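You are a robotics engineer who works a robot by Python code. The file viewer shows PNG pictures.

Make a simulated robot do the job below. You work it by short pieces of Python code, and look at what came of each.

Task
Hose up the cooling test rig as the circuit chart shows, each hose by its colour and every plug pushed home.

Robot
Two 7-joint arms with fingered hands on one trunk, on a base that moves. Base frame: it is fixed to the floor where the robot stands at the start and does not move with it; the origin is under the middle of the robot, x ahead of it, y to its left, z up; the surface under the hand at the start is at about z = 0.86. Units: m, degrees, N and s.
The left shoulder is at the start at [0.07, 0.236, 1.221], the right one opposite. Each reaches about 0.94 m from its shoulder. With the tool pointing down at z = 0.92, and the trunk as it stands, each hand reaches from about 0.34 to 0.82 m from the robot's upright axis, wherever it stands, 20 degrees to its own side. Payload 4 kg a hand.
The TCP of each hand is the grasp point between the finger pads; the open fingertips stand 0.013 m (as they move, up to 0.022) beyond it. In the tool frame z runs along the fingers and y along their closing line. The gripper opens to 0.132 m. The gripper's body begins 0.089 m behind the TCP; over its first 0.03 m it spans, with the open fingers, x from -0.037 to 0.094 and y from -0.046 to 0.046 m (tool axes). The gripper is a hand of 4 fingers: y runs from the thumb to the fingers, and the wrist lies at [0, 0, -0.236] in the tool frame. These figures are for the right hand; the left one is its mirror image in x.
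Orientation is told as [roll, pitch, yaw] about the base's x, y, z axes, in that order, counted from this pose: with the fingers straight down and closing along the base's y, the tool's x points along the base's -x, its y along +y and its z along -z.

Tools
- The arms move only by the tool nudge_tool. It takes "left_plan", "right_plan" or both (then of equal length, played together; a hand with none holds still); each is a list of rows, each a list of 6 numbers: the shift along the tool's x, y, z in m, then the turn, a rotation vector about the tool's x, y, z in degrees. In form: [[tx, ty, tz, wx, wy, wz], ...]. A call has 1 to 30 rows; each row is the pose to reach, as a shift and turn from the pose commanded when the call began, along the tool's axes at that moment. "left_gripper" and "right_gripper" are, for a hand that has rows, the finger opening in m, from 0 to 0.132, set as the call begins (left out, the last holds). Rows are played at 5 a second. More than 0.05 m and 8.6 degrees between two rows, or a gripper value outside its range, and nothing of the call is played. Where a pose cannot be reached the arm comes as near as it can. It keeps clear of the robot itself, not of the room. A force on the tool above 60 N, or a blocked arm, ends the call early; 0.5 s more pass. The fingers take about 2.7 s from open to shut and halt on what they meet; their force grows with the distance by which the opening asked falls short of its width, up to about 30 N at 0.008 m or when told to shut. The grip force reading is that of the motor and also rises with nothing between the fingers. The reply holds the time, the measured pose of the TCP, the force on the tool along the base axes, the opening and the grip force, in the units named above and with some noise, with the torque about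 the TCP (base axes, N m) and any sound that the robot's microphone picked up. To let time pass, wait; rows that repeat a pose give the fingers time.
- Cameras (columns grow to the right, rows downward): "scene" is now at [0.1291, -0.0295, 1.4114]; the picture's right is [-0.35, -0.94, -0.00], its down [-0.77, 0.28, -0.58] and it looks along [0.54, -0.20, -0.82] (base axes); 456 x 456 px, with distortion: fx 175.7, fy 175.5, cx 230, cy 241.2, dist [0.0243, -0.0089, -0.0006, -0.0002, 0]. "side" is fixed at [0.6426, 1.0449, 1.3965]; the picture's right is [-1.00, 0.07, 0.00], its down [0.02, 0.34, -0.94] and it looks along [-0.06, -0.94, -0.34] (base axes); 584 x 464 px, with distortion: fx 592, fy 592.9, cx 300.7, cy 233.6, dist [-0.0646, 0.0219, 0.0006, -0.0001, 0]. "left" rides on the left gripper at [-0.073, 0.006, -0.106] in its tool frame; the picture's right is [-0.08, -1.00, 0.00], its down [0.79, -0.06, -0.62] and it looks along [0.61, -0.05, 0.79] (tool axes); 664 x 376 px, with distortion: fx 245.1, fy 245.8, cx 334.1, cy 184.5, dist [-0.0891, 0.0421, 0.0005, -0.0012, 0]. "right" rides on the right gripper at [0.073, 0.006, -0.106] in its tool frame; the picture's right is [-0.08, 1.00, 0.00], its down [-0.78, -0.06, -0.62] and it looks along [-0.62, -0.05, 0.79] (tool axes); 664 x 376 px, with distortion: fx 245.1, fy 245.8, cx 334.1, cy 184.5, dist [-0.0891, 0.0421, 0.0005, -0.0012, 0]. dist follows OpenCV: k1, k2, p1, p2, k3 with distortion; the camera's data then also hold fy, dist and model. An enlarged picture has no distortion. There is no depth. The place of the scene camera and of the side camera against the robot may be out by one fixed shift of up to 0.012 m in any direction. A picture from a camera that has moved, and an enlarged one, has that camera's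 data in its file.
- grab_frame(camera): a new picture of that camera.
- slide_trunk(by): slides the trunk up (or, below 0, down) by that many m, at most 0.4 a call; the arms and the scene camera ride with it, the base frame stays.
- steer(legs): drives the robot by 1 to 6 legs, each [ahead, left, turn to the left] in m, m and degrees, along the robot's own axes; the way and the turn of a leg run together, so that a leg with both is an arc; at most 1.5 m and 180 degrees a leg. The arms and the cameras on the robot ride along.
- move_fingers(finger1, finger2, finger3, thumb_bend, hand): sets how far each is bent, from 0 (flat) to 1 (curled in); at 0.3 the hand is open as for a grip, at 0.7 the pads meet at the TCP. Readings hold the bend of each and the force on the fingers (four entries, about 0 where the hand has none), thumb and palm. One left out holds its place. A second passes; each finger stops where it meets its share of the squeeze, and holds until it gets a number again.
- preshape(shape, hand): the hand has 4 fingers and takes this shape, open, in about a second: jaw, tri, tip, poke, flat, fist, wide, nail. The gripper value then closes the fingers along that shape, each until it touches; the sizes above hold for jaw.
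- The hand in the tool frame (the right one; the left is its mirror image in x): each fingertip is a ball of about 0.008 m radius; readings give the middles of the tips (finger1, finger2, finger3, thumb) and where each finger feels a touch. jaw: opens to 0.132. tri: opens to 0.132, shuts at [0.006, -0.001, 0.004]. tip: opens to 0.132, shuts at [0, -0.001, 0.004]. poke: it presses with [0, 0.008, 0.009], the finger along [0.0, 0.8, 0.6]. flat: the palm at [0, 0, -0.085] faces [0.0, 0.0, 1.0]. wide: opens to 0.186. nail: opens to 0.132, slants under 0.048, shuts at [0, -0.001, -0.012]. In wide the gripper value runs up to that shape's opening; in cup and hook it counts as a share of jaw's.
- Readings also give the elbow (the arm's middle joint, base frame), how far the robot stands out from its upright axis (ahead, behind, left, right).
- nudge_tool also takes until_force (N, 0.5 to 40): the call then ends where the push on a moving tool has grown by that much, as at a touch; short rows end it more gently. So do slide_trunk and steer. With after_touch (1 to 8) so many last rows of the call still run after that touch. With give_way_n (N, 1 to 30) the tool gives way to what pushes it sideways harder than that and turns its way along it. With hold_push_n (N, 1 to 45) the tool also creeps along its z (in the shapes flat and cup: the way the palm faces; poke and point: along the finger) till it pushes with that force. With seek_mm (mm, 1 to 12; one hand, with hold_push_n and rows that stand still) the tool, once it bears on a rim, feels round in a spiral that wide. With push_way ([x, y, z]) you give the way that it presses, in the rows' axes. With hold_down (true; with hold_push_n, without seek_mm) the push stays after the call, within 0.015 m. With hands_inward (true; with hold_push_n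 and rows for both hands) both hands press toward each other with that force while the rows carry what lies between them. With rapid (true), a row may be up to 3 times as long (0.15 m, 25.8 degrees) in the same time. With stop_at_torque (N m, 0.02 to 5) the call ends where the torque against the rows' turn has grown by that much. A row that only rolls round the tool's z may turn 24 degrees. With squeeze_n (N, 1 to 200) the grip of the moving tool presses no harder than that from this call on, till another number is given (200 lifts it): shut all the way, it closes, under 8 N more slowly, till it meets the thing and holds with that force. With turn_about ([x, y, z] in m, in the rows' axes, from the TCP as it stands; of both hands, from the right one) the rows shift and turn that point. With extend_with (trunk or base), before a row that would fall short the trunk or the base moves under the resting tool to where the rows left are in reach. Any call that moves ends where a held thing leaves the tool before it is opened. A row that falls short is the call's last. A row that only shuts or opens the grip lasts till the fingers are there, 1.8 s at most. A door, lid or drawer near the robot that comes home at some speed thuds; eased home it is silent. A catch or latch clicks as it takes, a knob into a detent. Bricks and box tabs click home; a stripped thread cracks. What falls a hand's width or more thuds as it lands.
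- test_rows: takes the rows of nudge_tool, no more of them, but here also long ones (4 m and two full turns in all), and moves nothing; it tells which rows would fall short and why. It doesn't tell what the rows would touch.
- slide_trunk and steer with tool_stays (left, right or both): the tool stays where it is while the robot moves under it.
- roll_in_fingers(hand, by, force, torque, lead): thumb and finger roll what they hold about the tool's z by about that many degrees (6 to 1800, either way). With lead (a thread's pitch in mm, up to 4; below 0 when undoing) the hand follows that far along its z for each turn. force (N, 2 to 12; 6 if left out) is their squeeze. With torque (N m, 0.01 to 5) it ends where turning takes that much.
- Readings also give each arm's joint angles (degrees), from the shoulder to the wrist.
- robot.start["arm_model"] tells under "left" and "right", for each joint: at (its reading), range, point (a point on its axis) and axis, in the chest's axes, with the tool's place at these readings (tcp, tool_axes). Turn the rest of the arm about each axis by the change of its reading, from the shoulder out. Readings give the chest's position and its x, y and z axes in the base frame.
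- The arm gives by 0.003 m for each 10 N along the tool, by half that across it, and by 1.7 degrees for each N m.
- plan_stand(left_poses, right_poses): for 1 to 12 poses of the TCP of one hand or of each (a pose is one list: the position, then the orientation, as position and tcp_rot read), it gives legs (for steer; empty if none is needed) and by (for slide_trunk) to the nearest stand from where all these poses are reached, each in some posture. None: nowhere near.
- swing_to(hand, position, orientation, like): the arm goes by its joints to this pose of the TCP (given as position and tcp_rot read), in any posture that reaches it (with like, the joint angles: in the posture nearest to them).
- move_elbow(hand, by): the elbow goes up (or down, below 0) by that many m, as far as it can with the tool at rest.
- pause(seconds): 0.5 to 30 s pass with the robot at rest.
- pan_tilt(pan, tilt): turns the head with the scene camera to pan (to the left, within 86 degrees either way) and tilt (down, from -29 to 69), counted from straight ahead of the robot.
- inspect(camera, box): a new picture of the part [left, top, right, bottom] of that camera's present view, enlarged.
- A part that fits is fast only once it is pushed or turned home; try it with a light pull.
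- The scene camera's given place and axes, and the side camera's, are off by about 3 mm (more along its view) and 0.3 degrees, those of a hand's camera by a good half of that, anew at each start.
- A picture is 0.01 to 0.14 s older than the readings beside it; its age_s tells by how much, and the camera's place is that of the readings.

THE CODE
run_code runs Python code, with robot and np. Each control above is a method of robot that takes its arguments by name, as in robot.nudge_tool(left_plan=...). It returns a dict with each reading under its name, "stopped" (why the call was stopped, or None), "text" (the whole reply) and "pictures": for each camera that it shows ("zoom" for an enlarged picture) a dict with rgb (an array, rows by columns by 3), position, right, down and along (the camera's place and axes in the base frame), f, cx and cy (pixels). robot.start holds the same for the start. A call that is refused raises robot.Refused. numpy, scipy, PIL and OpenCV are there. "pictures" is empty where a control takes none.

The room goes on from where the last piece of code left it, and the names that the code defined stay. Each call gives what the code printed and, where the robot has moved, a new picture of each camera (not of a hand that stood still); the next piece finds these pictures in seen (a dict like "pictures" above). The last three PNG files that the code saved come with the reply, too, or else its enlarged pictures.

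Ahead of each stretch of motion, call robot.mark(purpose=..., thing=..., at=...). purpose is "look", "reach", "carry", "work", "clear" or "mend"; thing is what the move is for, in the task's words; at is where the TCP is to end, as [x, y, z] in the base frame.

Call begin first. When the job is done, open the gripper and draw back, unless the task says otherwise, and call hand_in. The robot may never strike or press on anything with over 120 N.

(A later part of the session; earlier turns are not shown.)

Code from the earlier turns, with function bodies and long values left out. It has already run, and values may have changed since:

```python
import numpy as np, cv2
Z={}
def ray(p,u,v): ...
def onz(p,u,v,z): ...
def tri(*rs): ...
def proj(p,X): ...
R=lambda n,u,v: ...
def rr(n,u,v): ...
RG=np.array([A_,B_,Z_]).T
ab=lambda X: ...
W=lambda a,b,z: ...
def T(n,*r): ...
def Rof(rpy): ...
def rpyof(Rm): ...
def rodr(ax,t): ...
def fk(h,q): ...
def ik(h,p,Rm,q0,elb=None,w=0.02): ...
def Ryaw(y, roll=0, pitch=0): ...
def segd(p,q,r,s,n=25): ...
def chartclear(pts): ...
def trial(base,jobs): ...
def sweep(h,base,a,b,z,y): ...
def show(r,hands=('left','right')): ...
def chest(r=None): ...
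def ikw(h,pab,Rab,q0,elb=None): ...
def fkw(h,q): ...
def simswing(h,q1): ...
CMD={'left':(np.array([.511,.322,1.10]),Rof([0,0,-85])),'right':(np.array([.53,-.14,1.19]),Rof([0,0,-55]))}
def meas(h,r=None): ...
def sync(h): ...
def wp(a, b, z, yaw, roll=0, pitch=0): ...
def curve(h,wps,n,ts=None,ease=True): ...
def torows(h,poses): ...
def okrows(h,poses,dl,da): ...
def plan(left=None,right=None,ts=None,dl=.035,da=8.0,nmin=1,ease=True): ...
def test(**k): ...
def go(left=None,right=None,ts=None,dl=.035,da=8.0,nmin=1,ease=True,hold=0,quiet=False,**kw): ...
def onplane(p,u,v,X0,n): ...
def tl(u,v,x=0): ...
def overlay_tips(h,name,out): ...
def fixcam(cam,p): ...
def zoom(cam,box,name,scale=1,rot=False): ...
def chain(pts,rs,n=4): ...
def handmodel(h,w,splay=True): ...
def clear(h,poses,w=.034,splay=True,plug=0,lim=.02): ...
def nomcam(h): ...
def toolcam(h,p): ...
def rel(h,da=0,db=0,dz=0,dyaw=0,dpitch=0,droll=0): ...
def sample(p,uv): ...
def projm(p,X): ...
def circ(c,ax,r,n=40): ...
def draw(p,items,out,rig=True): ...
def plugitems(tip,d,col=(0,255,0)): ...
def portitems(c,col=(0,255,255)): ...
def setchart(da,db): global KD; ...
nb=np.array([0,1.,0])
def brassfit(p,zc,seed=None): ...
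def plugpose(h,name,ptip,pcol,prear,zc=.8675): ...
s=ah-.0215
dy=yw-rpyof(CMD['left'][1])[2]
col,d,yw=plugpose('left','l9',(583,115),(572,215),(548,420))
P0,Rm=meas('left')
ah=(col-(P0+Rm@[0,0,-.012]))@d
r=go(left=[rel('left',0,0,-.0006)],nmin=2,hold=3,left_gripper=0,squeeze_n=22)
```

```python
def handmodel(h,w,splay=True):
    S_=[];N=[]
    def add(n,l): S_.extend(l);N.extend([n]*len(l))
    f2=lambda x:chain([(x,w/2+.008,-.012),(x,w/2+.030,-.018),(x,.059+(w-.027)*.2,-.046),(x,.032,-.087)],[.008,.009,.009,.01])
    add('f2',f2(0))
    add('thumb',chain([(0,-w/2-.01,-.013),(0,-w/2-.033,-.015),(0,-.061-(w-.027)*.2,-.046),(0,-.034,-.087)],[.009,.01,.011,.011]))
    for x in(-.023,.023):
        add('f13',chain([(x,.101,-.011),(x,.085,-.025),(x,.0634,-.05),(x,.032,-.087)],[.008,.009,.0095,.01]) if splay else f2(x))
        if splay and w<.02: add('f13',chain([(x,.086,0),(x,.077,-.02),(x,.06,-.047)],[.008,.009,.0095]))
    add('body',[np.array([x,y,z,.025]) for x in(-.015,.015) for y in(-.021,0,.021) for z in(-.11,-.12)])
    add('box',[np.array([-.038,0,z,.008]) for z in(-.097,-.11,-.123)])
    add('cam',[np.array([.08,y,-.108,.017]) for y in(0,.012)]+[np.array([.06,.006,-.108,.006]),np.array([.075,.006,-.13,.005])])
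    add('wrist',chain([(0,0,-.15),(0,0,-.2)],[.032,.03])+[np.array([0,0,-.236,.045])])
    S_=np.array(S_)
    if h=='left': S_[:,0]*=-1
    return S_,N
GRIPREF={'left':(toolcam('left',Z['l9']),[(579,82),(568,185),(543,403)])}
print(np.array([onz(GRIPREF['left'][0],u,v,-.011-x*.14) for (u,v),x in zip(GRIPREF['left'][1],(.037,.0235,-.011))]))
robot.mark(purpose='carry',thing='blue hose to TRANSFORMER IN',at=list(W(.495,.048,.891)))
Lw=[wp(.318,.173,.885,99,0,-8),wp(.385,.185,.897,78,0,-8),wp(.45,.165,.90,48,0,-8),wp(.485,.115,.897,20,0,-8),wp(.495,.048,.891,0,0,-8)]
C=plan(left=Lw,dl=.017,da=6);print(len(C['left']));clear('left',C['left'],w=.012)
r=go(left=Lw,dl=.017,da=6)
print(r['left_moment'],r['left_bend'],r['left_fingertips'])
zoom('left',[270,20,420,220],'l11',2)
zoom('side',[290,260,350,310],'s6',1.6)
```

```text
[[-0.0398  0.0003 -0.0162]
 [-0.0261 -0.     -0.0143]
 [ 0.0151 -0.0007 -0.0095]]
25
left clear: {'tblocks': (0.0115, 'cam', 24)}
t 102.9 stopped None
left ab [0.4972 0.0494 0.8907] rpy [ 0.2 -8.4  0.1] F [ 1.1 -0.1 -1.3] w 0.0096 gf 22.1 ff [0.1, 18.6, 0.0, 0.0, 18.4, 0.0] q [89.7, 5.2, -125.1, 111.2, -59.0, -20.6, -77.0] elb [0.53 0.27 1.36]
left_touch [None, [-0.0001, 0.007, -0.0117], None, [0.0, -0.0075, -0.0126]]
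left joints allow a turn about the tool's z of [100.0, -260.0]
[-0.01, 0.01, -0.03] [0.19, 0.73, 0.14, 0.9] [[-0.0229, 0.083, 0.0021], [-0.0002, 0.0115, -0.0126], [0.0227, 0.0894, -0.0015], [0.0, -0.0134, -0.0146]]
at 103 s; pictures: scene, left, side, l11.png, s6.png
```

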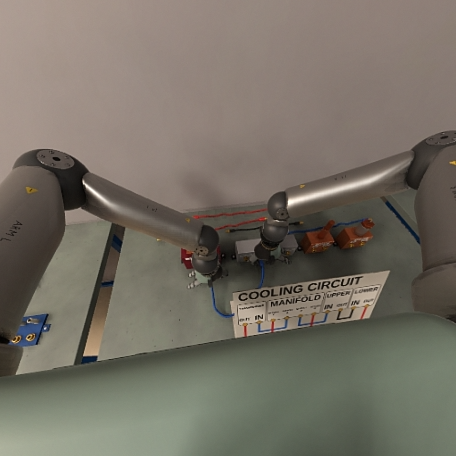

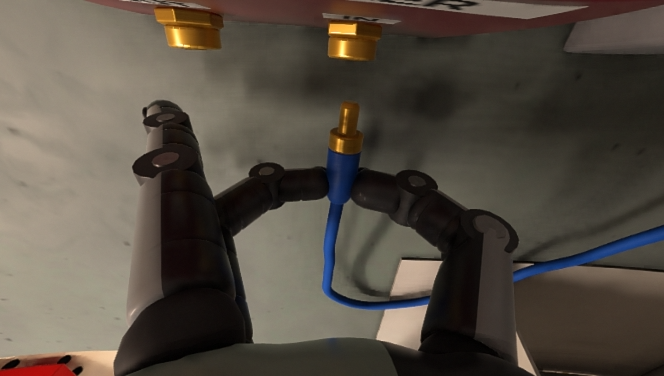

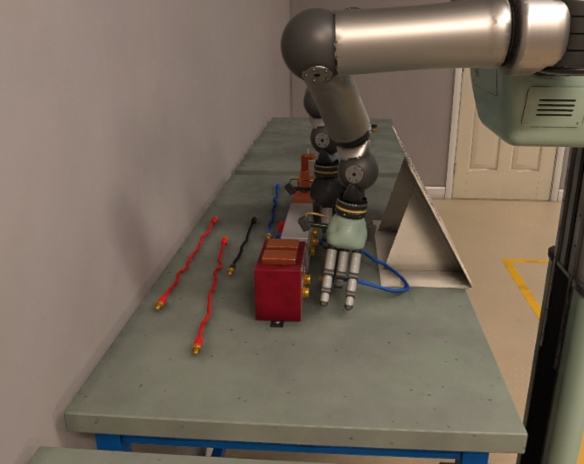

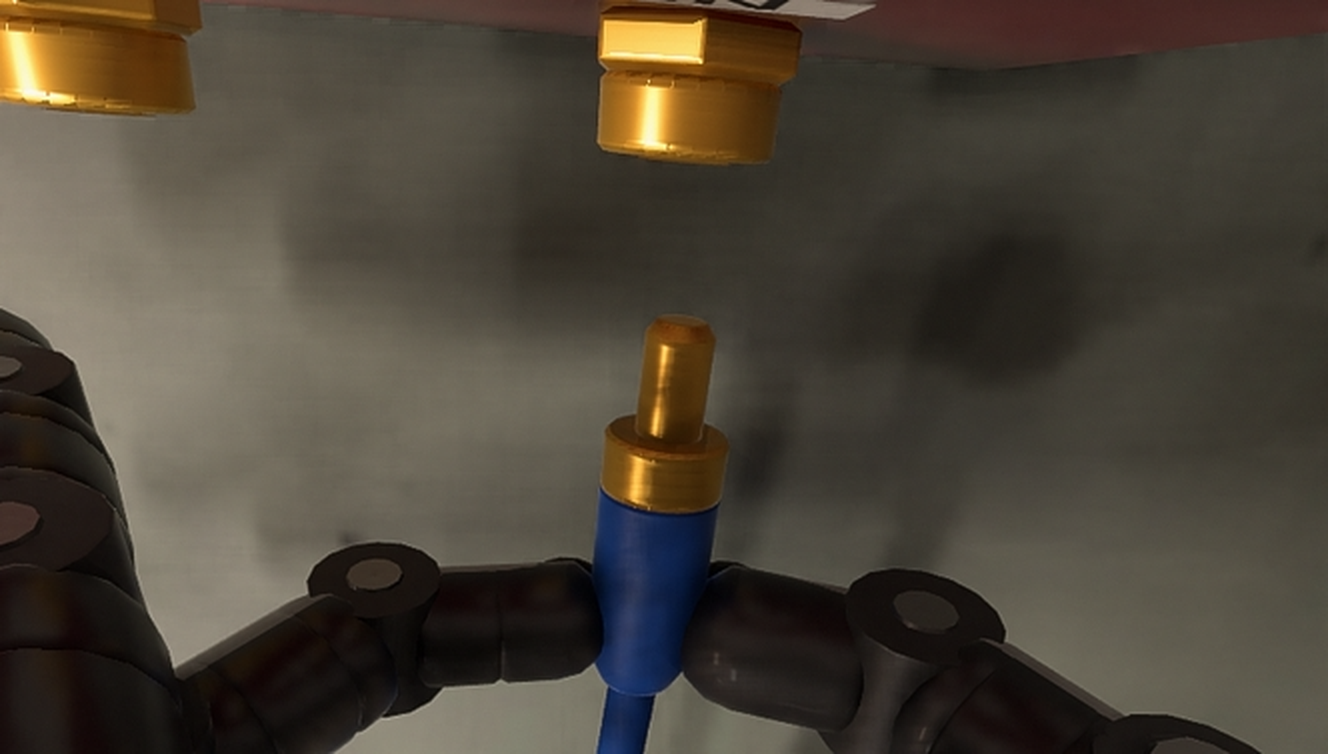

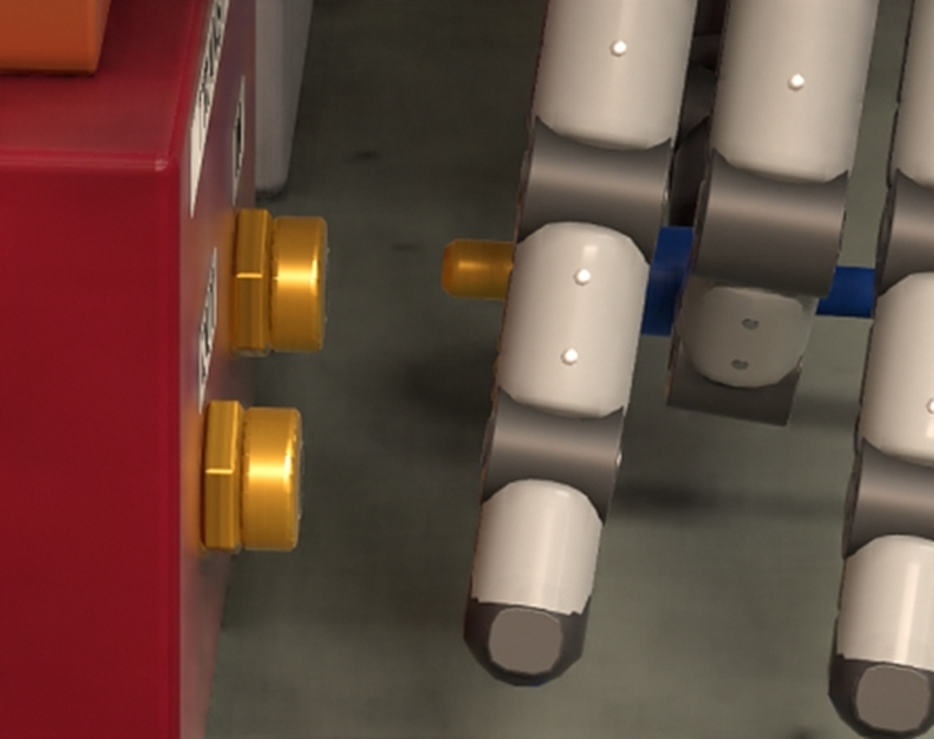

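```python
def anchored(name,uv,X):
    p=dict(Z[name]);o,d=ray(p,*uv);Xw=RG@np.array(X)
    p['position']=p['position']+(Xw-o)-d*((Xw-o)@d);return p
PT=np.array([.548,.0484,.9015])
ph=anchored('l11',(686,153),PT);ps=anchored('s6',(326,285),PT)
print('shift',ab(ph['position']-Z['l11']['position']),ab(ps['position']-Z['s6']['position']))
tip,e=tri(ray(ph,681,321),ray(ps,443,267));tip=ab(tip);print(tip,e,tip-PT)
for uv in [(670,281),(845,291)]: print(onplane(ps,*uv,[0,tip[1],0],nb))
print(ab(onz(ph,667,437,tip[2]-.0005)),ab(onz(ph,642,682,tip[2]-.0015)))
t=toolcam('left',Z['l11']);print(np.array([onz(t,u,v,-.011-x*.14) for (u,v),x in zip([(681,321),(667,437),(642,682)],(.037,.0235,-.011))]))
```

```text
shift [-0.0002 -0.0008  0.0001] [ 0.0003  0.001  -0.0022]
[0.5319 0.0473 0.9043] [0.00037182715297146116, 0.0003718271529715169] [-0.0161 -0.0011  0.0028]
[0.5015 0.0473 0.9032]
[0.4779 0.0473 0.9025]
[0.5179 0.0474 0.9038] [0.482  0.0471 0.9028]
[[-0.0402  0.0001 -0.0162]
 [-0.0263 -0.0001 -0.0143]
 [ 0.0153 -0.0012 -0.0095]]
at 103 s; pictures: none, as the robot has not moved
```

```python
robot.mark(purpose='work',thing='blue plug into TRANSFORMER IN',at=list(W(.527,.05,.889)))
r=go(left=[rel('left',.010,.0011,-.0015,0,2),rel('left',.023,.0011,-.0015,0,2)],ts=[.4,1],nmin=10,ease=False,until_force=5)
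print(r['left_moment'],r['left_fingertips'])
zoom('left',[270,20,420,220],'l11',1.4)
zoom('side',[290,260,350,310],'s6',1.3)
```

```text
t 106.2 stopped stopped in row 10 (left hand): the force on the tool changed by as much as was asked; the commanded pose now lies on the row's line, as far along as the tool got
left ab [0.5162 0.0505 0.8894] rpy [ 0.1 -6.7  0. ] F [-2.6 -0.1  0. ] w 0.0089 gf 22.0 ff [0.0, 17.9, 0.1, 0.0, 17.8, 0.1] q [90.0, 6.4, -124.7, 107.3, -57.6, -16.6, -81.9] elb [0.53 0.28 1.36]
left_touch [None, [-0.0004, 0.0078, -0.0109], None, [0.0001, -0.0086, -0.0114]]
left joints allow a turn about the tool's z of [100.0, -260.0]
stopped in row 10 (left hand) the force on the tool changed by as much as was asked; the commanded pose now lies on the row's line, as far along as the tool got
[0.03, -0.06, -0.02] [[-0.0229, 0.083, 0.0021], [0.0007, 0.0128, -0.0107], [0.0227, 0.0894, -0.0015], [0.0, -0.0134, -0.0146]]
at 106 s; pictures: scene, left, side, l11.png, s6.png
```

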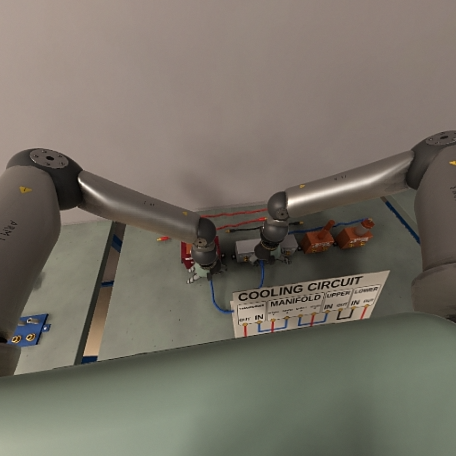

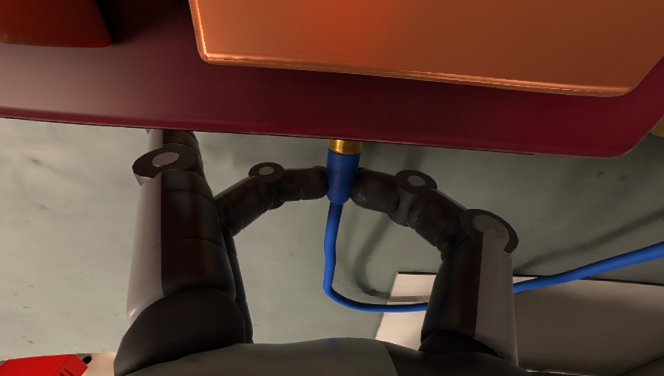

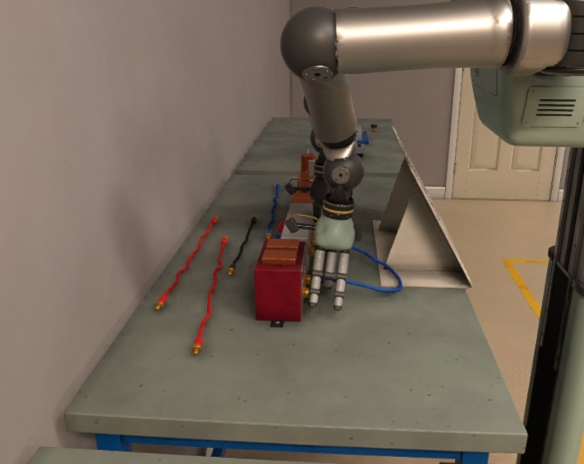

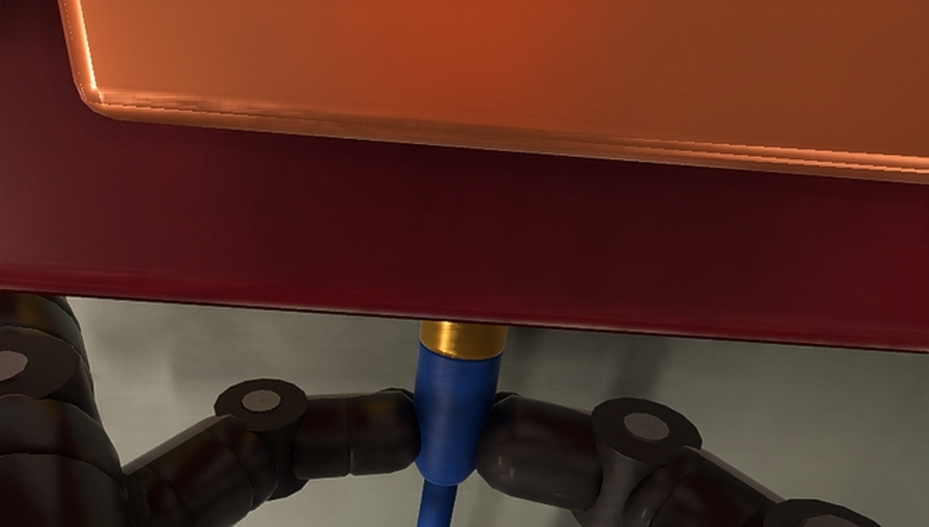

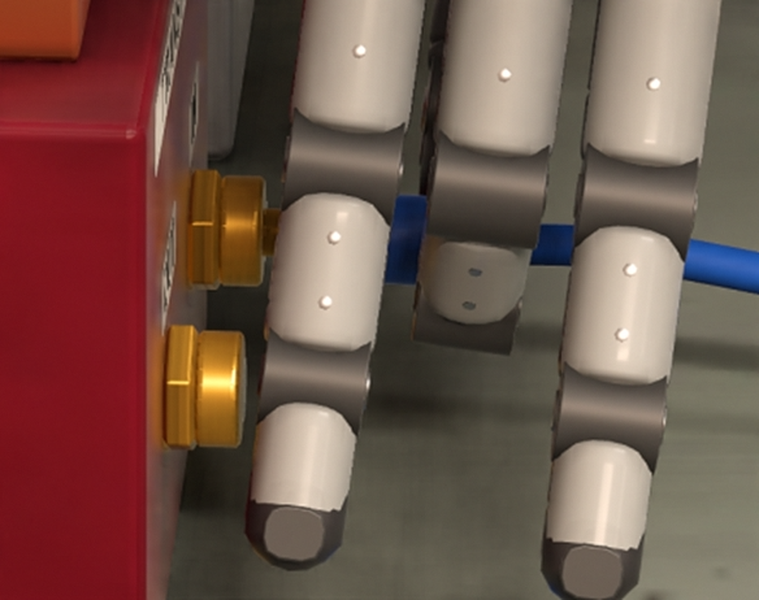

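```python
r=go(left=[rel('left',.0135,0,-.0005)],nmin=9,ease=False,until_force=16)
print(r['left_moment'],r['left_fingertips'])
zoom('side',[290,260,350,310],'s6',1.3)
zoom('scene',[180,235,240,295],'c7',1.3)
```

```text
t 108.4 stopped None
left ab [0.5231 0.0514 0.8887] rpy [ 0.3 -6.2  0.2] F [-17.6   0.8   1.7] w 0.009 gf 21.8 ff [5.4, 18.2, 0.0, 0.0, 19.1, 0.0] q [89.8, 6.5, -124.7, 105.3, -57.2, -15.1, -83.5] elb [0.52 0.28 1.36]
left_touch [[-0.0292, 0.0674, -0.0171], [0.0, 0.0064, -0.0117], None, [0.0005, -0.0081, -0.0133]]
left joints allow a turn about the tool's z of [100.0, -270.0]
[-0.02, -0.29, 0.38] [[-0.0233, 0.0842, 0.001], [0.0003, 0.0119, -0.0116], [0.0227, 0.0894, -0.0015], [0.0, -0.0134, -0.0146]]
at 108 s; pictures: scene, left, side, s6.png, c7.png
```

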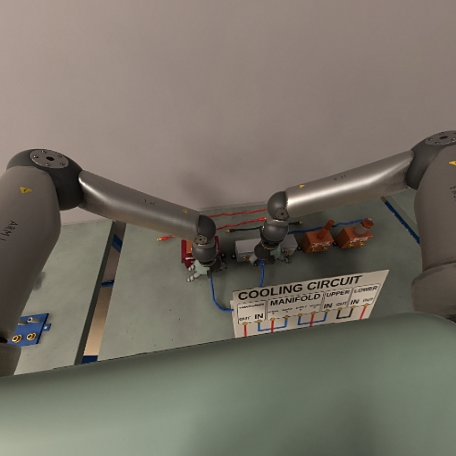

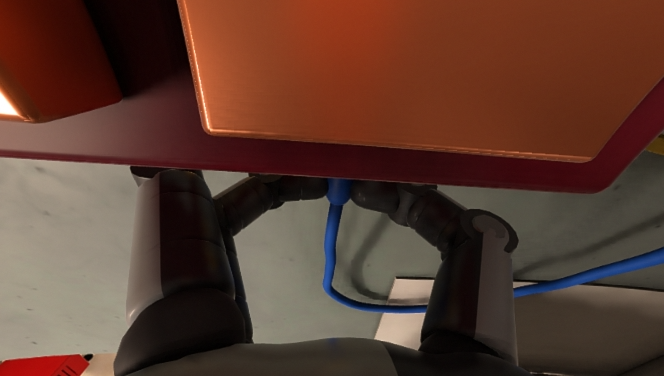

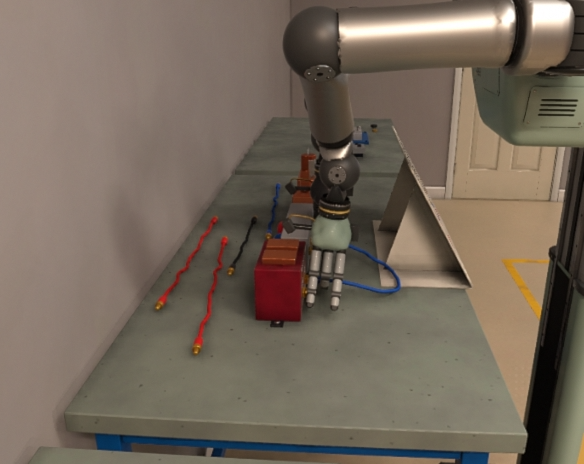

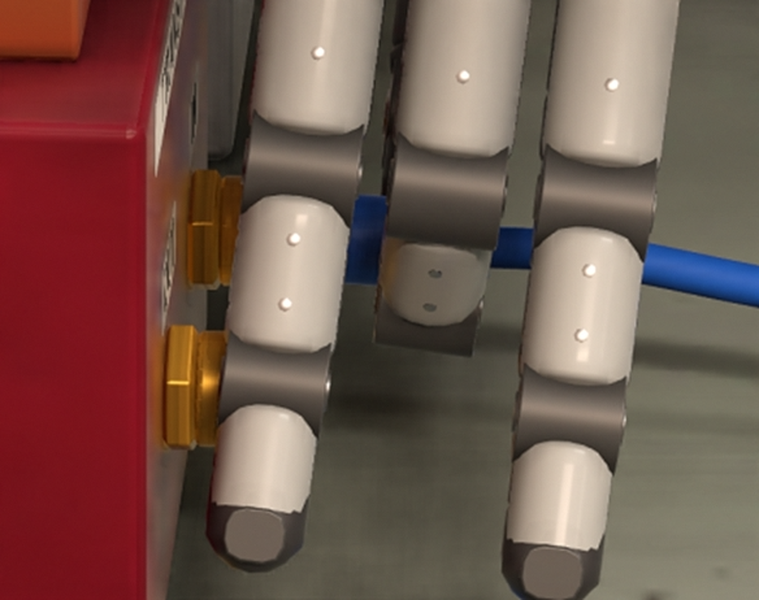

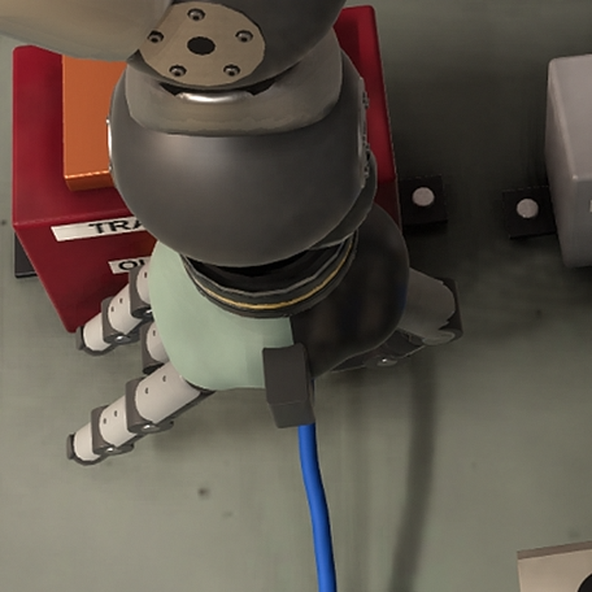

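```python
r=go(left=[rel('left',-.0055,0,0)],nmin=2)
r=robot.move_fingers(finger1=0.0,finger3=0.0,hand='left');show(r,['left']);print(r['left_bend'],r['left_fingertips'],r.get('left_touch'),r['left_shape'])
```

```text
t 108.9 stopped None
left ab [0.5229 0.0514 0.8891] rpy [ 0.2 -6.4  0.3] F [-6.3  0.5  0.4] w 0.0089 gf 21.9 ff [2.9, 18.1, 0.1, 0.0, 18.6, 0.0] q [89.9, 6.5, -124.6, 105.9, -57.5, -15.6, -82.9] elb [0.53 0.28 1.36]
left_touch [[-0.0287, 0.0664, -0.0175], [0.0003, 0.0058, -0.0113], None, [-0.0003, -0.0084, -0.0117]]
left joints allow a turn about the tool's z of [100.0, -260.0]
t 109.8 stopped None
left ab [0.523  0.0513 0.8892] rpy [ 0.2 -6.3 -0.1] F [-5.3 -0.1 -0.5] w 0.0989 gf 18.4 ff [0.0, 18.2, 0.0, 0.0, 17.9, 0.0] q [89.9, 6.5, -124.6, 105.9, -57.4, -15.5, -83.4] elb [0.52 0.28 1.36]
[0.07, 0.73, 0.12, 0.9] [[-0.0227, 0.0973, -0.0067], [-0.0001, 0.0116, -0.0109], [0.0227, 0.0909, -0.0026], [0.0, -0.0134, -0.0146]] [None, [-0.0001, 0.007, -0.0111], None, [0.0006, -0.0078, -0.0123]] fingers
at 110 s; pictures: scene, left, side
```

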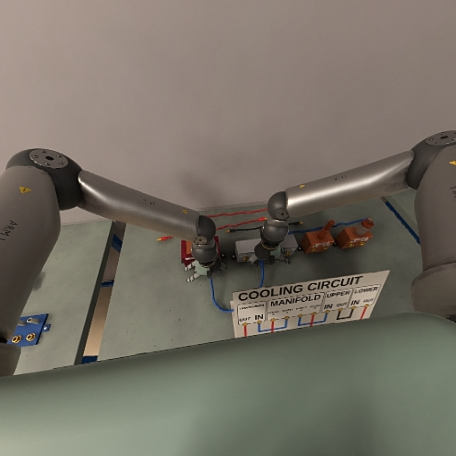

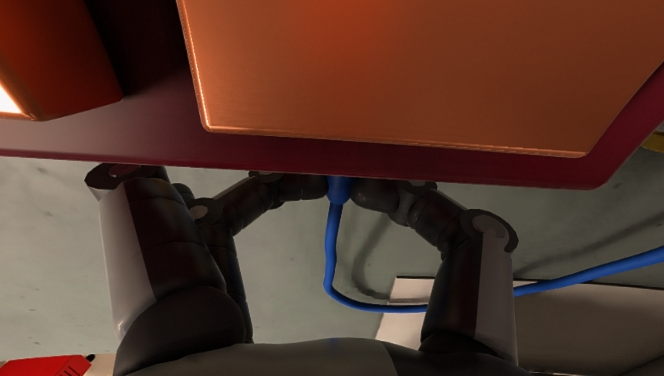

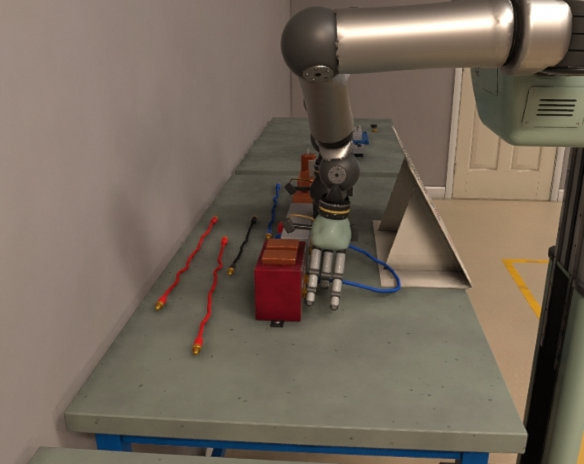

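```python
r=go(left=[rel('left',.008,0,0)],nmin=6,ease=False,until_force=13)
print(r['left_moment'],r['left_bend'],r['left_fingertips'])
```

```text
t 111.2 stopped None
left ab [0.5252 0.05   0.8885] rpy [ 0.2 -6.2 -0.2] F [-14.5  -0.8   1.4] w 0.0969 gf 18.2 ff [0.1, 18.5, 0.0, 0.1, 18.6, 0.0] q [89.9, 6.6, -124.6, 105.0, -57.1, -14.7, -84.3] elb [0.52 0.28 1.36]
left_touch [None, [-0.0008, 0.0064, -0.0126], None, [0.0004, -0.0075, -0.0122]]
left joints allow a turn about the tool's z of [100.0, -270.0]
heard snap
[-0.02, -0.16, -0.01] [0.09, 0.73, 0.12, 0.9] [[-0.0233, 0.0952, -0.0058], [-0.0002, 0.0122, -0.0118], [0.0227, 0.0909, -0.0026], [0.0, -0.0134, -0.0146]]
at 111 s; pictures: scene, left, side
```

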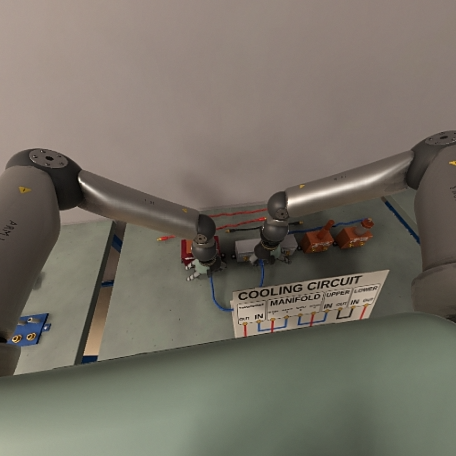

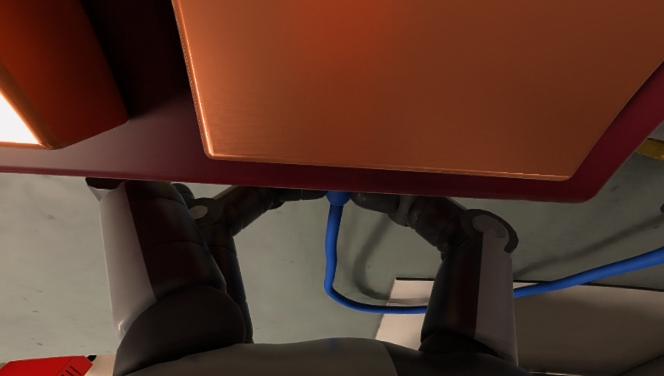

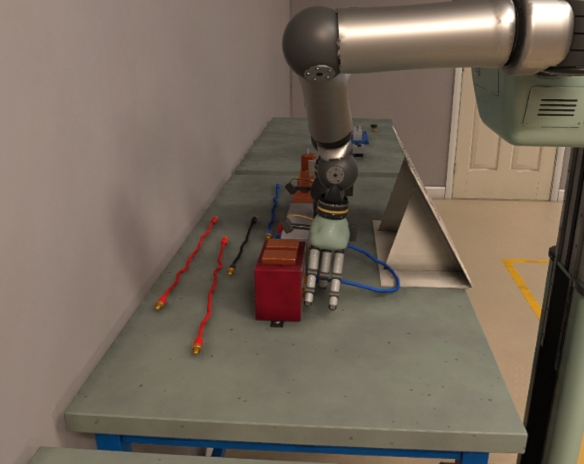

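```python
r=go(left=[rel('left',-.0095,0,0)],nmin=4,hold=2)
f=ab(r['left_mean force'])[0]
if f>2:
    robot.mark(purpose='clear',thing='blue hose',at=list(W(.52,.05,.89)))
    r=go(left=[rel('left',.001,0,0)],nmin=2,left_gripper=.03);print(r['left_shape'],r['left_bend'],r['left_fingertips'])
```

```text
t 112.5 stopped None
left ab [0.5245 0.0497 0.8883] rpy [ 0.2 -6.4  0. ] F [ 1.5 -1.5  1.1] w 0.0969 gf 18.8 ff [0.0, 18.1, 0.1, 0.1, 18.9, 0.0] q [89.9, 6.6, -124.5, 105.8, -57.5, -15.5, -83.3] elb [0.53 0.28 1.36]
left_mean force [0.62, -0.28, 0.92]
left_touch [None, [-0.0004, 0.0068, -0.0107], None, [0.0004, -0.0079, -0.0125]]
right_mean force [-0.3, -0.13, 0.01]
left joints allow a turn about the tool's z of [100.0, -260.0]
at 113 s; pictures: scene, side
```

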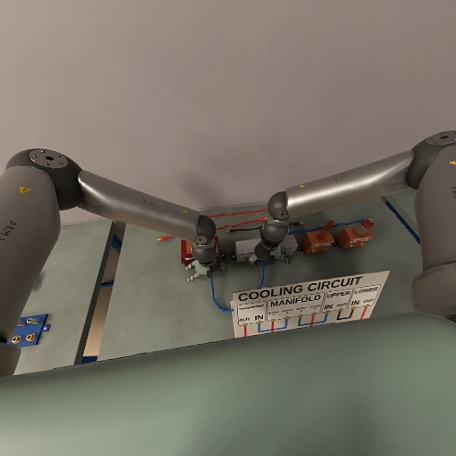

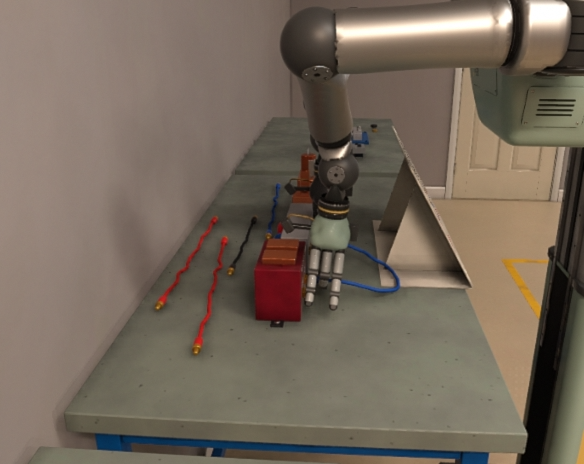

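```python
r=go(left=[rel('left',-.0025,0,0)],nmin=1,hold=2)
f=ab(r['left_mean force'])[0]
if f>2:
    robot.mark(purpose='clear',thing='blue hose',at=list(W(.52,.05,.89)))
    r=go(left=[rel('left',.001,0,0)],nmin=2,left_gripper=.03);print(r['left_shape'],r['left_bend'],r['left_fingertips'])
```

```text
t 113.2 stopped None
left ab [0.5241 0.0497 0.8881] rpy [ 0.3 -6.5  0.1] F [ 4.7 -0.7  1. ] w 0.0969 gf 18.4 ff [0.0, 18.3, 0.1, 0.1, 18.5, 0.0] q [89.9, 6.5, -124.5, 106.0, -57.6, -15.7, -83.1] elb [0.53 0.28 1.36]
left_mean force [4.79, -1.13, 1.43]
left_touch [None, [-0.0004, 0.0075, -0.011], None, [0.0, -0.008, -0.0121]]
right_mean force [0.54, -0.05, -0.07]
left joints allow a turn about the tool's z of [100.0, -260.0]
t 115.1 stopped None
left ab [0.5228 0.051  0.8884] rpy [ 0.2 -6.4  0. ] F [ 0.5 -1.2 -0.8] w 0.0301 gf 0.0 ff [0.0, 0.0, 0.0, 0.0, 0.0, 0.0] q [89.8, 6.5, -124.5, 106.1, -57.5, -15.7, -83.1] elb [0.53 0.28 1.36]
left joints allow a turn about the tool's z of [100.0, -260.0]
nail [0.01, 0.66, 0.02, 0.5] [[-0.0231, 0.1025, -0.0122], [-0.0007, 0.0229, -0.0112], [0.0231, 0.1018, -0.012], [0.0001, -0.0248, -0.0129]]
at 115 s; pictures: scene, left, side
```

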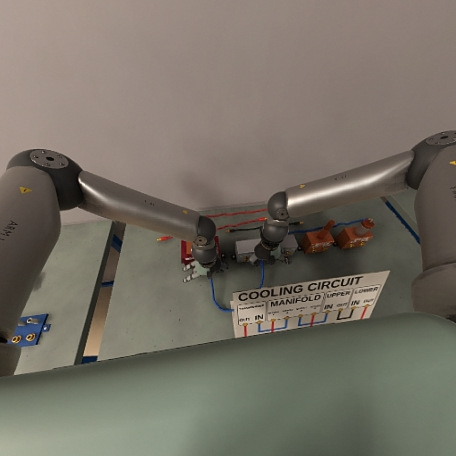

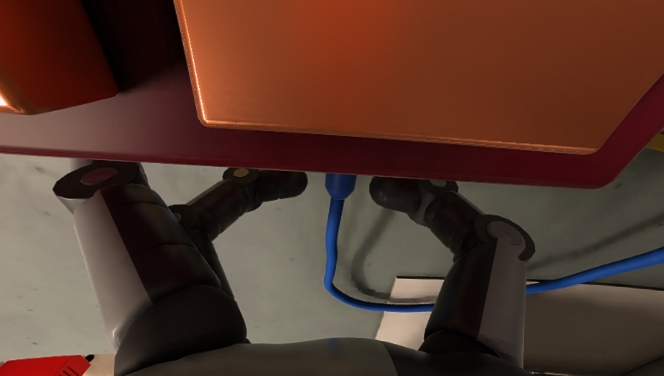

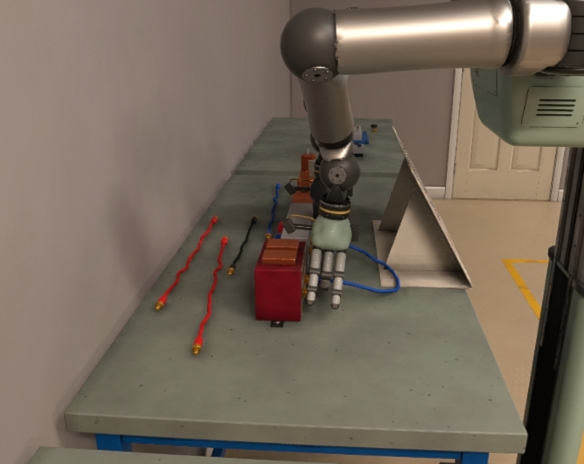

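```python
import time
from scipy.optimize import minimize
def gussets(da,db,rot=0):
    c=np.array([.359,-.141]);Rr=np.array([[np.cos(np.radians(rot)),-np.sin(np.radians(rot))],[np.sin(np.radians(rot)),np.cos(np.radians(rot))]])
    return [((Rr@(np.array([.443,b])-c))+c+[da,db],Rr@np.array([-1.,0])) for b in(-.021,-.268)],c+[da,db]
def elastica(bR,bL,L,G,shear=0,N=36,aR=.513,EI=1.):
    h=L/N;s=(np.arange(N)+.5)/N
    th0=np.pi-np.pi*s+shear*np.sin(np.pi*s)**2*0   # heading: -a, +b, +a
    th0=th0+shear*np.sin(np.pi*s)*np.where(True,1,0)*0
    def pos(th): return np.vstack([[aR,bR],np.array([aR,bR])+h*np.cumsum(np.c_[np.cos(th),np.sin(th)],0)])
    def run(th,GG,k=4e6):
        def E(th):
            X=pos(th);dt=np.diff(np.r_[np.pi,th,0]);w=np.r_[2,np.ones(N-1),2]
            e=.5*np.sum(w*dt**2)/h;g=(w*dt)[:-1]/h-(w*dt)[1:]/h
            F=np.zeros_like(X);r=X[-1]-[aR,bL];e+=.5*k*r@r;F[-1]+=k*r;Fg=[]
            for p,d in GG:
                t=np.clip((X-p)@d,0,.2);v=X-p-np.outer(t,d);n=np.linalg.norm(v,axis=1)+1e-9;pen=np.maximum(.009-n,0)
                e+=.5*k*np.sum(pen**2);f=-k*pen[:,None]*v/n[:,None];F+=f;Fg.append(f.sum(0))
            Cc=np.cumsum(F[::-1],0)[::-1][1:]
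            g+=h*(-np.sin(th)*Cc[:,0]+np.cos(th)*Cc[:,1]);E.Fg=Fg;E.Fe=k*r
            return e,g
        r=minimize(E,th,jac=True,method='BFGS',options=dict(maxiter=400,gtol=1e-2));E(r.x);return r.x,np.array(E.Fg),E.Fe,r.fun
    th,_,_,_=run(th0,[])
    for u in np.linspace(1,0,24):
        th,Fg,Fe,e=run(th,[(p+u*np.array([-.12,shear*.12]),d) for p,d in G])
    return pos(th),Fg,Fe,e
HO={'blueA':(-.162,.049,.421),'redA':(-.102,.109,.45),'blueB':(-.396,-.222,.405),'redB':(-.606,-.283,.464)}
t0=time.time()
for pose in [(-.051,-.077,0),(0,0,0),(-.03,-.025,0)]:
    G,c=gussets(*pose);print(pose)
    for k,v in HO.items():
        for sh in(-1,1):
            X,Fg,Fe,e=elastica(*v,G,shear=sh);j=X[:,0].argmin()
            print('  ',k,sh,'apex',np.round(X[j],3),'F on gussets/EI',np.round(Fg.sum(0)),'end',np.round(Fe),'E',round(e,1))
print(time.time()-t0)
```

```text
(-0.051, -0.077, 0)
   blueA -1 apex [ 0.359 -0.008] F on gussets/EI [-160. -214.] end [ 90. 170.] E 18.1
   blueA 1 apex [ 0.359 -0.008] F on gussets/EI [-160. -214.] end [ 90. 170.] E 18.1
   redA -1 apex [0.343 0.004] F on gussets/EI [0. 0.] end [ 0. 64.] E 13.6
   redA 1 apex [0.343 0.004] F on gussets/EI [0. 0.] end [ 0. 64.] E 13.6
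   blueB -1 apex [ 0.357 -0.27 ] F on gussets/EI [-105. -258.] end [102. 196.] E 21.2
   blueB 1 apex [ 0.387 -0.396] F on gussets/EI [-761.   72.] end [305. 266.] E 40.8
   redB -1 apex [ 0.379 -0.445] F on gussets/EI [0. 0.] end [ -0. -34.] E 11.1
   redB 1 apex [ 0.379 -0.445] F on gussets/EI [0. 0.] end [ -0. -34.] E 11.1
(0, 0, 0)
   blueA -1 apex [0.389 0.058] F on gussets/EI [-480. -761.] end [306. 405.] E 62.5
   blueA 1 apex [ 0.364 -0.133] F on gussets/EI [-448.  501.] end [ 330. -265.] E 37.7
   redA -1 apex [0.355 0.091] F on gussets/EI [-563. -299.] end [120. 231.] E 42.7
   redA 1 apex [ 0.374 -0.106] F on gussets/EI [-485.  480.] end [ 262. -154.] E 58.9
   blueB -1 apex [ 0.394 -0.202] F on gussets/EI [-780. -202.] end [380. 426.] E 72.4
   blueB 1 apex [ 0.359 -0.372] F on gussets/EI [-145.  772.] end [  35. -541.] E 34.5
   redB -1 apex [ 0.379 -0.445] F on gussets/EI [0. 0.] end [ -0. -34.] E 11.1
   redB 1 apex [ 0.379 -0.445] F on gussets/EI [0. 0.] end [ -0. -34.] E 11.1
(-0.03, -0.025, 0)
   blueA -1 apex [0.378 0.033] F on gussets/EI [-659.    6.] end [250. 314.] E 38.8
   blueA 1 apex [ 0.368 -0.133] F on gussets/EI [-557.   91.] end [386. 167.] E 31.6
   redA -1 apex [0.344 0.064] F on gussets/EI [-414. -156.] end [ 78. 165.] E 22.5
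   redA 1 apex [ 0.382 -0.12 ] F on gussets/EI [-611.  134.] end [258. 201.] E 51.6
   blueB -1 apex [ 0.376 -0.219] F on gussets/EI [-584. -240.] end [274. 317.] E 43.7
   blueB 1 apex [ 0.364 -0.377] F on gussets/EI [-489.  248.] end [324.  10.] E 33.0
   redB -1 apex [ 0.379 -0.445] F on gussets/EI [0. 0.] end [ -0. -34.] E 11.1
   redB 1 apex [ 0.379 -0.445] F on gussets/EI [0. 0.] end [ -0. -34.] E 11.1
6.786513328552246
at 115 s; pictures: none, as the robot has not moved
```

```python
res=[]
t0=time.time()
for rot in (0,10,18):
  for da,db in [(-.04,0),(-.033,.025),(-.033,-.025),(-.02,.036)]:
    G,c=gussets(da,db,rot);out=[]
    tot=[]
    for k in ('blueA','redA','blueB'):
        o=[]
        for sh in(-1,1):
            X,Fg,Fe,e=elastica(*HO[k],G,shear=sh);o.append((tuple(np.round(Fg.sum(0))),round(e)))
        out.append((k,o))
    print(rot,(da,db),np.round(G[0][0],3),np.round(G[1][0],3));[print('     ',k,[(int(a[0][0]),int(a[0][1]),a[1]) for a in o]) for k,o in out]
print(time.time()-t0)
```

```text
0 (-0.04, 0) [ 0.403 -0.021] [ 0.403 -0.268]
      blueA [(-537, -260, 40), (-467, 76, 22)]
      redA [(-445, -120, 26), (-630, -13, 41)]
      blueB [(-731, -126, 48), (-66, 319, 22)]
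0 (-0.033, 0.025) [0.41  0.004] [ 0.41  -0.243]
      blueA [(-690, -283, 51), (-64, 277, 18)]
      redA [(-459, -178, 35), (-506, 114, 35)]
      blueB [(-871, -168, 60), (-156, 143, 18)]
0 (-0.033, -0.025) [ 0.41  -0.046] [ 0.41  -0.293]
      blueA [(-619, -42, 37), (-373, 291, 30)]
      redA [(-111, -327, 21), (-592, 159, 50)]
      blueB [(-396, -460, 42), (-572, 144, 31)]
0 (-0.02, 0.036) [0.423 0.015] [ 0.423 -0.232]
      blueA [(-701, -487, 64), (-279, 208, 18)]
      redA [(-369, -446, 44), (-381, 361, 38)]
      blueB [(-43, 146, 17), (-43, 146, 17)]
10 (-0.04, 0) [ 0.381 -0.008] [ 0.424 -0.251]
      blueA [(-155, 85, 15), (-155, 85, 15)]
      redA [(-368, -111, 23), (-526, 32, 28)]
      blueB [(-755, -316, 66), (-365, 231, 22)]
10 (-0.033, 0.025) [0.388 0.017] [ 0.431 -0.226]
      blueA [(-35, 44, 14), (-35, 44, 14)]
      redA [(-591, 10, 32), (-191, 306, 25)]
      blueB [(-72, 117, 17), (-72, 117, 17)]
10 (-0.033, -0.025) [ 0.388 -0.033] [ 0.431 -0.276]
      blueA [(-608, -80, 30), (-356, 126, 21)]
      redA [(-49, -292, 20), (-612, 64, 37)]
      blueB [(-454, -766, 61), (-387, 452, 34)]
10 (-0.02, 0.036) [0.401 0.028] [ 0.444 -0.215]
      blueA [(-6, 35, 14), (-6, 35, 14)]
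      redA [(-619, 2, 40), (-451, 97, 25)]
      blueB [(0, 0, 16), (0, 0, 16)]
18 (-0.04, 0) [ 0.362 -0.001] [ 0.438 -0.236]
      blueA [(0, 0, 14), (0, 0, 14)]
      redA [(-353, -65, 19), (-428, 41, 20)]
      blueB [(-892, -365, 85), (-97, 298, 20)]
18 (-0.033, 0.025) [0.369 0.024] [ 0.445 -0.211]
      blueA [(0, 0, 14), (0, 0, 14)]
      redA [(-514, -55, 25), (-104, 225, 19)]
      blueB [(0, 0, 16), (0, 0, 16)]
18 (-0.033, -0.025) [ 0.369 -0.026] [ 0.445 -0.261]
      blueA [(-260, 24, 15), (-260, 24, 15)]
      redA [(-316, -50, 17), (-474, 106, 26)]
      blueB [(-622, -811, 77), (-502, 512, 33)]
18 (-0.02, 0.036) [0.382 0.035] [ 0.458 -0.2  ]
      blueA [(0, 0, 14), (0, 0, 14)]
      redA [(-588, -59, 33), (-447, 13, 19)]
      blueB [(0, 0, 16), (0, 0, 16)]
21.211009979248047
at 115 s; pictures: none, as the robot has not moved
```

```python
Lw=[wp(.515,.052,.94,0,0,-6.5),wp(.53,.09,1.01,15,0,-7),wp(.65,.20,1.02,60,0,-8),wp(.727,.247,.96,95,0,-8)]
Rw=[wp(.52,-.162,.95,183),wp(.55,-.17,1.0,170),wp(.68,-.20,1.01,130),wp(.776,-.229,.98,94)]
ts=[.17,.37,.7,1]
C=test(left=Lw,right=Rw,ts=ts,da=8.5,dl=.04);clear('left',C['left'],w=.03);clear('right',C['right'],w=.03)
```

```text
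22 rows: every row is in reach
left fingertips at the last pose, as now bent (base frame): [[0.652, 0.169, 0.975], [0.731, 0.142, 0.971], [0.651, 0.123, 0.969], [0.779, 0.139, 0.973]]
right fingertips at the last pose, as now bent (base frame): [[0.628, -0.353, 0.992], [0.708, -0.335, 0.974], [0.631, -0.307, 0.992], [0.756, -0.339, 0.977]]
left clear: {'trafo': (0.0107, 'f13', 0), 'tblocks': (0.008, 'cam', 0), 'T_OUT': (0.0104, 'f13', 0), 'T_IN': (0.0197, 'thumb', 0)}
right clear: {'manif': (-0.0026, 'f13', 0), 'RET_A': (0.0154, 'thumb', 0), 'SUP_A': (0.0149, 'f2', 0), 'SUP_B': (0.0141, 'f13', 0), 'RET_B': (0.0048, 'f13', 0)}
at 115 s; pictures: scene, side
```

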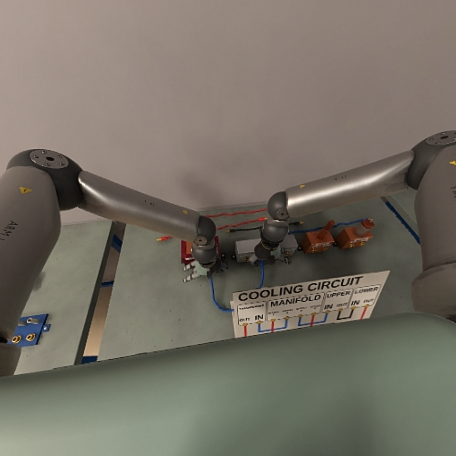

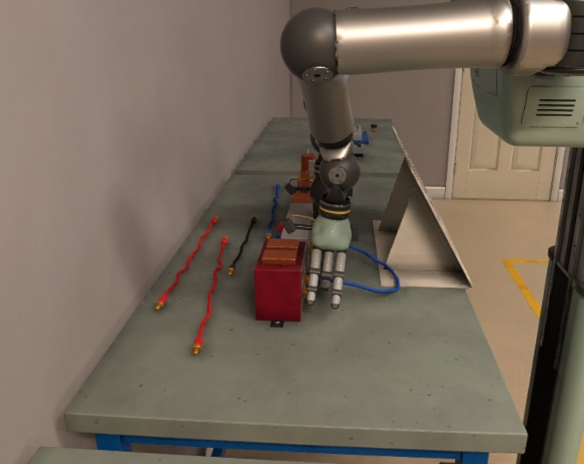

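```python
Rw[0]=wp(.514,-.162,.95,180)
robot.mark(purpose='reach',thing='shorter red hose, both plugs',at=list(W(.727,.247,.96)))
r=go(left=Lw,right=Rw,ts=ts,da=8.5,dl=.04,left_gripper=.027,right_gripper=.06)
r=robot.preshape(shape='nail',hand='right');show(r,['right'])
zoom('left',[270,0,420,130],'l9',1.5)
zoom('right',[270,0,420,130],'r9',1.5)
```

```text
t 120.0 stopped None
left ab [0.7254 0.25   0.9601] rpy [ 0.  -7.9 94.8] F [0.  0.  0.3] w 0.0264 gf 0.1 ff [0.0, 0.0, 0.1, 0.0, 0.0, 0.0] q [92.6, 20.3, -118.0, 68.8, -71.8, 7.1, -35.7] elb [0.51 0.36 1.38]
right ab [ 0.7731 -0.229   0.9801] rpy [-0.2  0.  94.1] F [-0.4 -0.2  0.8] w 0.0584 gf 0.0 ff [0.0, 0.1, 0.1, 0.0, 0.0, 0.0] q [90.9, 24.4, -112.4, 56.4, -71.5, 12.5, -60.1] elb [ 0.51 -0.32  1.37]
left joints allow a turn about the tool's z of [150.0, -210.0]
right joints allow a turn about the tool's z of [240.0, -130.0]
t 120.9 stopped None
right ab [ 0.7717 -0.229   0.9808] rpy [-0.2  0.  94.1] F [ 0.1 -0.2  0.1] w 0.1319 gf 0.0 ff [0.0, 0.0, 0.0, 0.0, 0.0, 0.1] q [91.0, 24.3, -112.4, 56.2, -71.6, 12.6, -60.1] elb [ 0.51 -0.32  1.37]
at 121 s; pictures: scene, right, left, side, l9.png, r9.png
```

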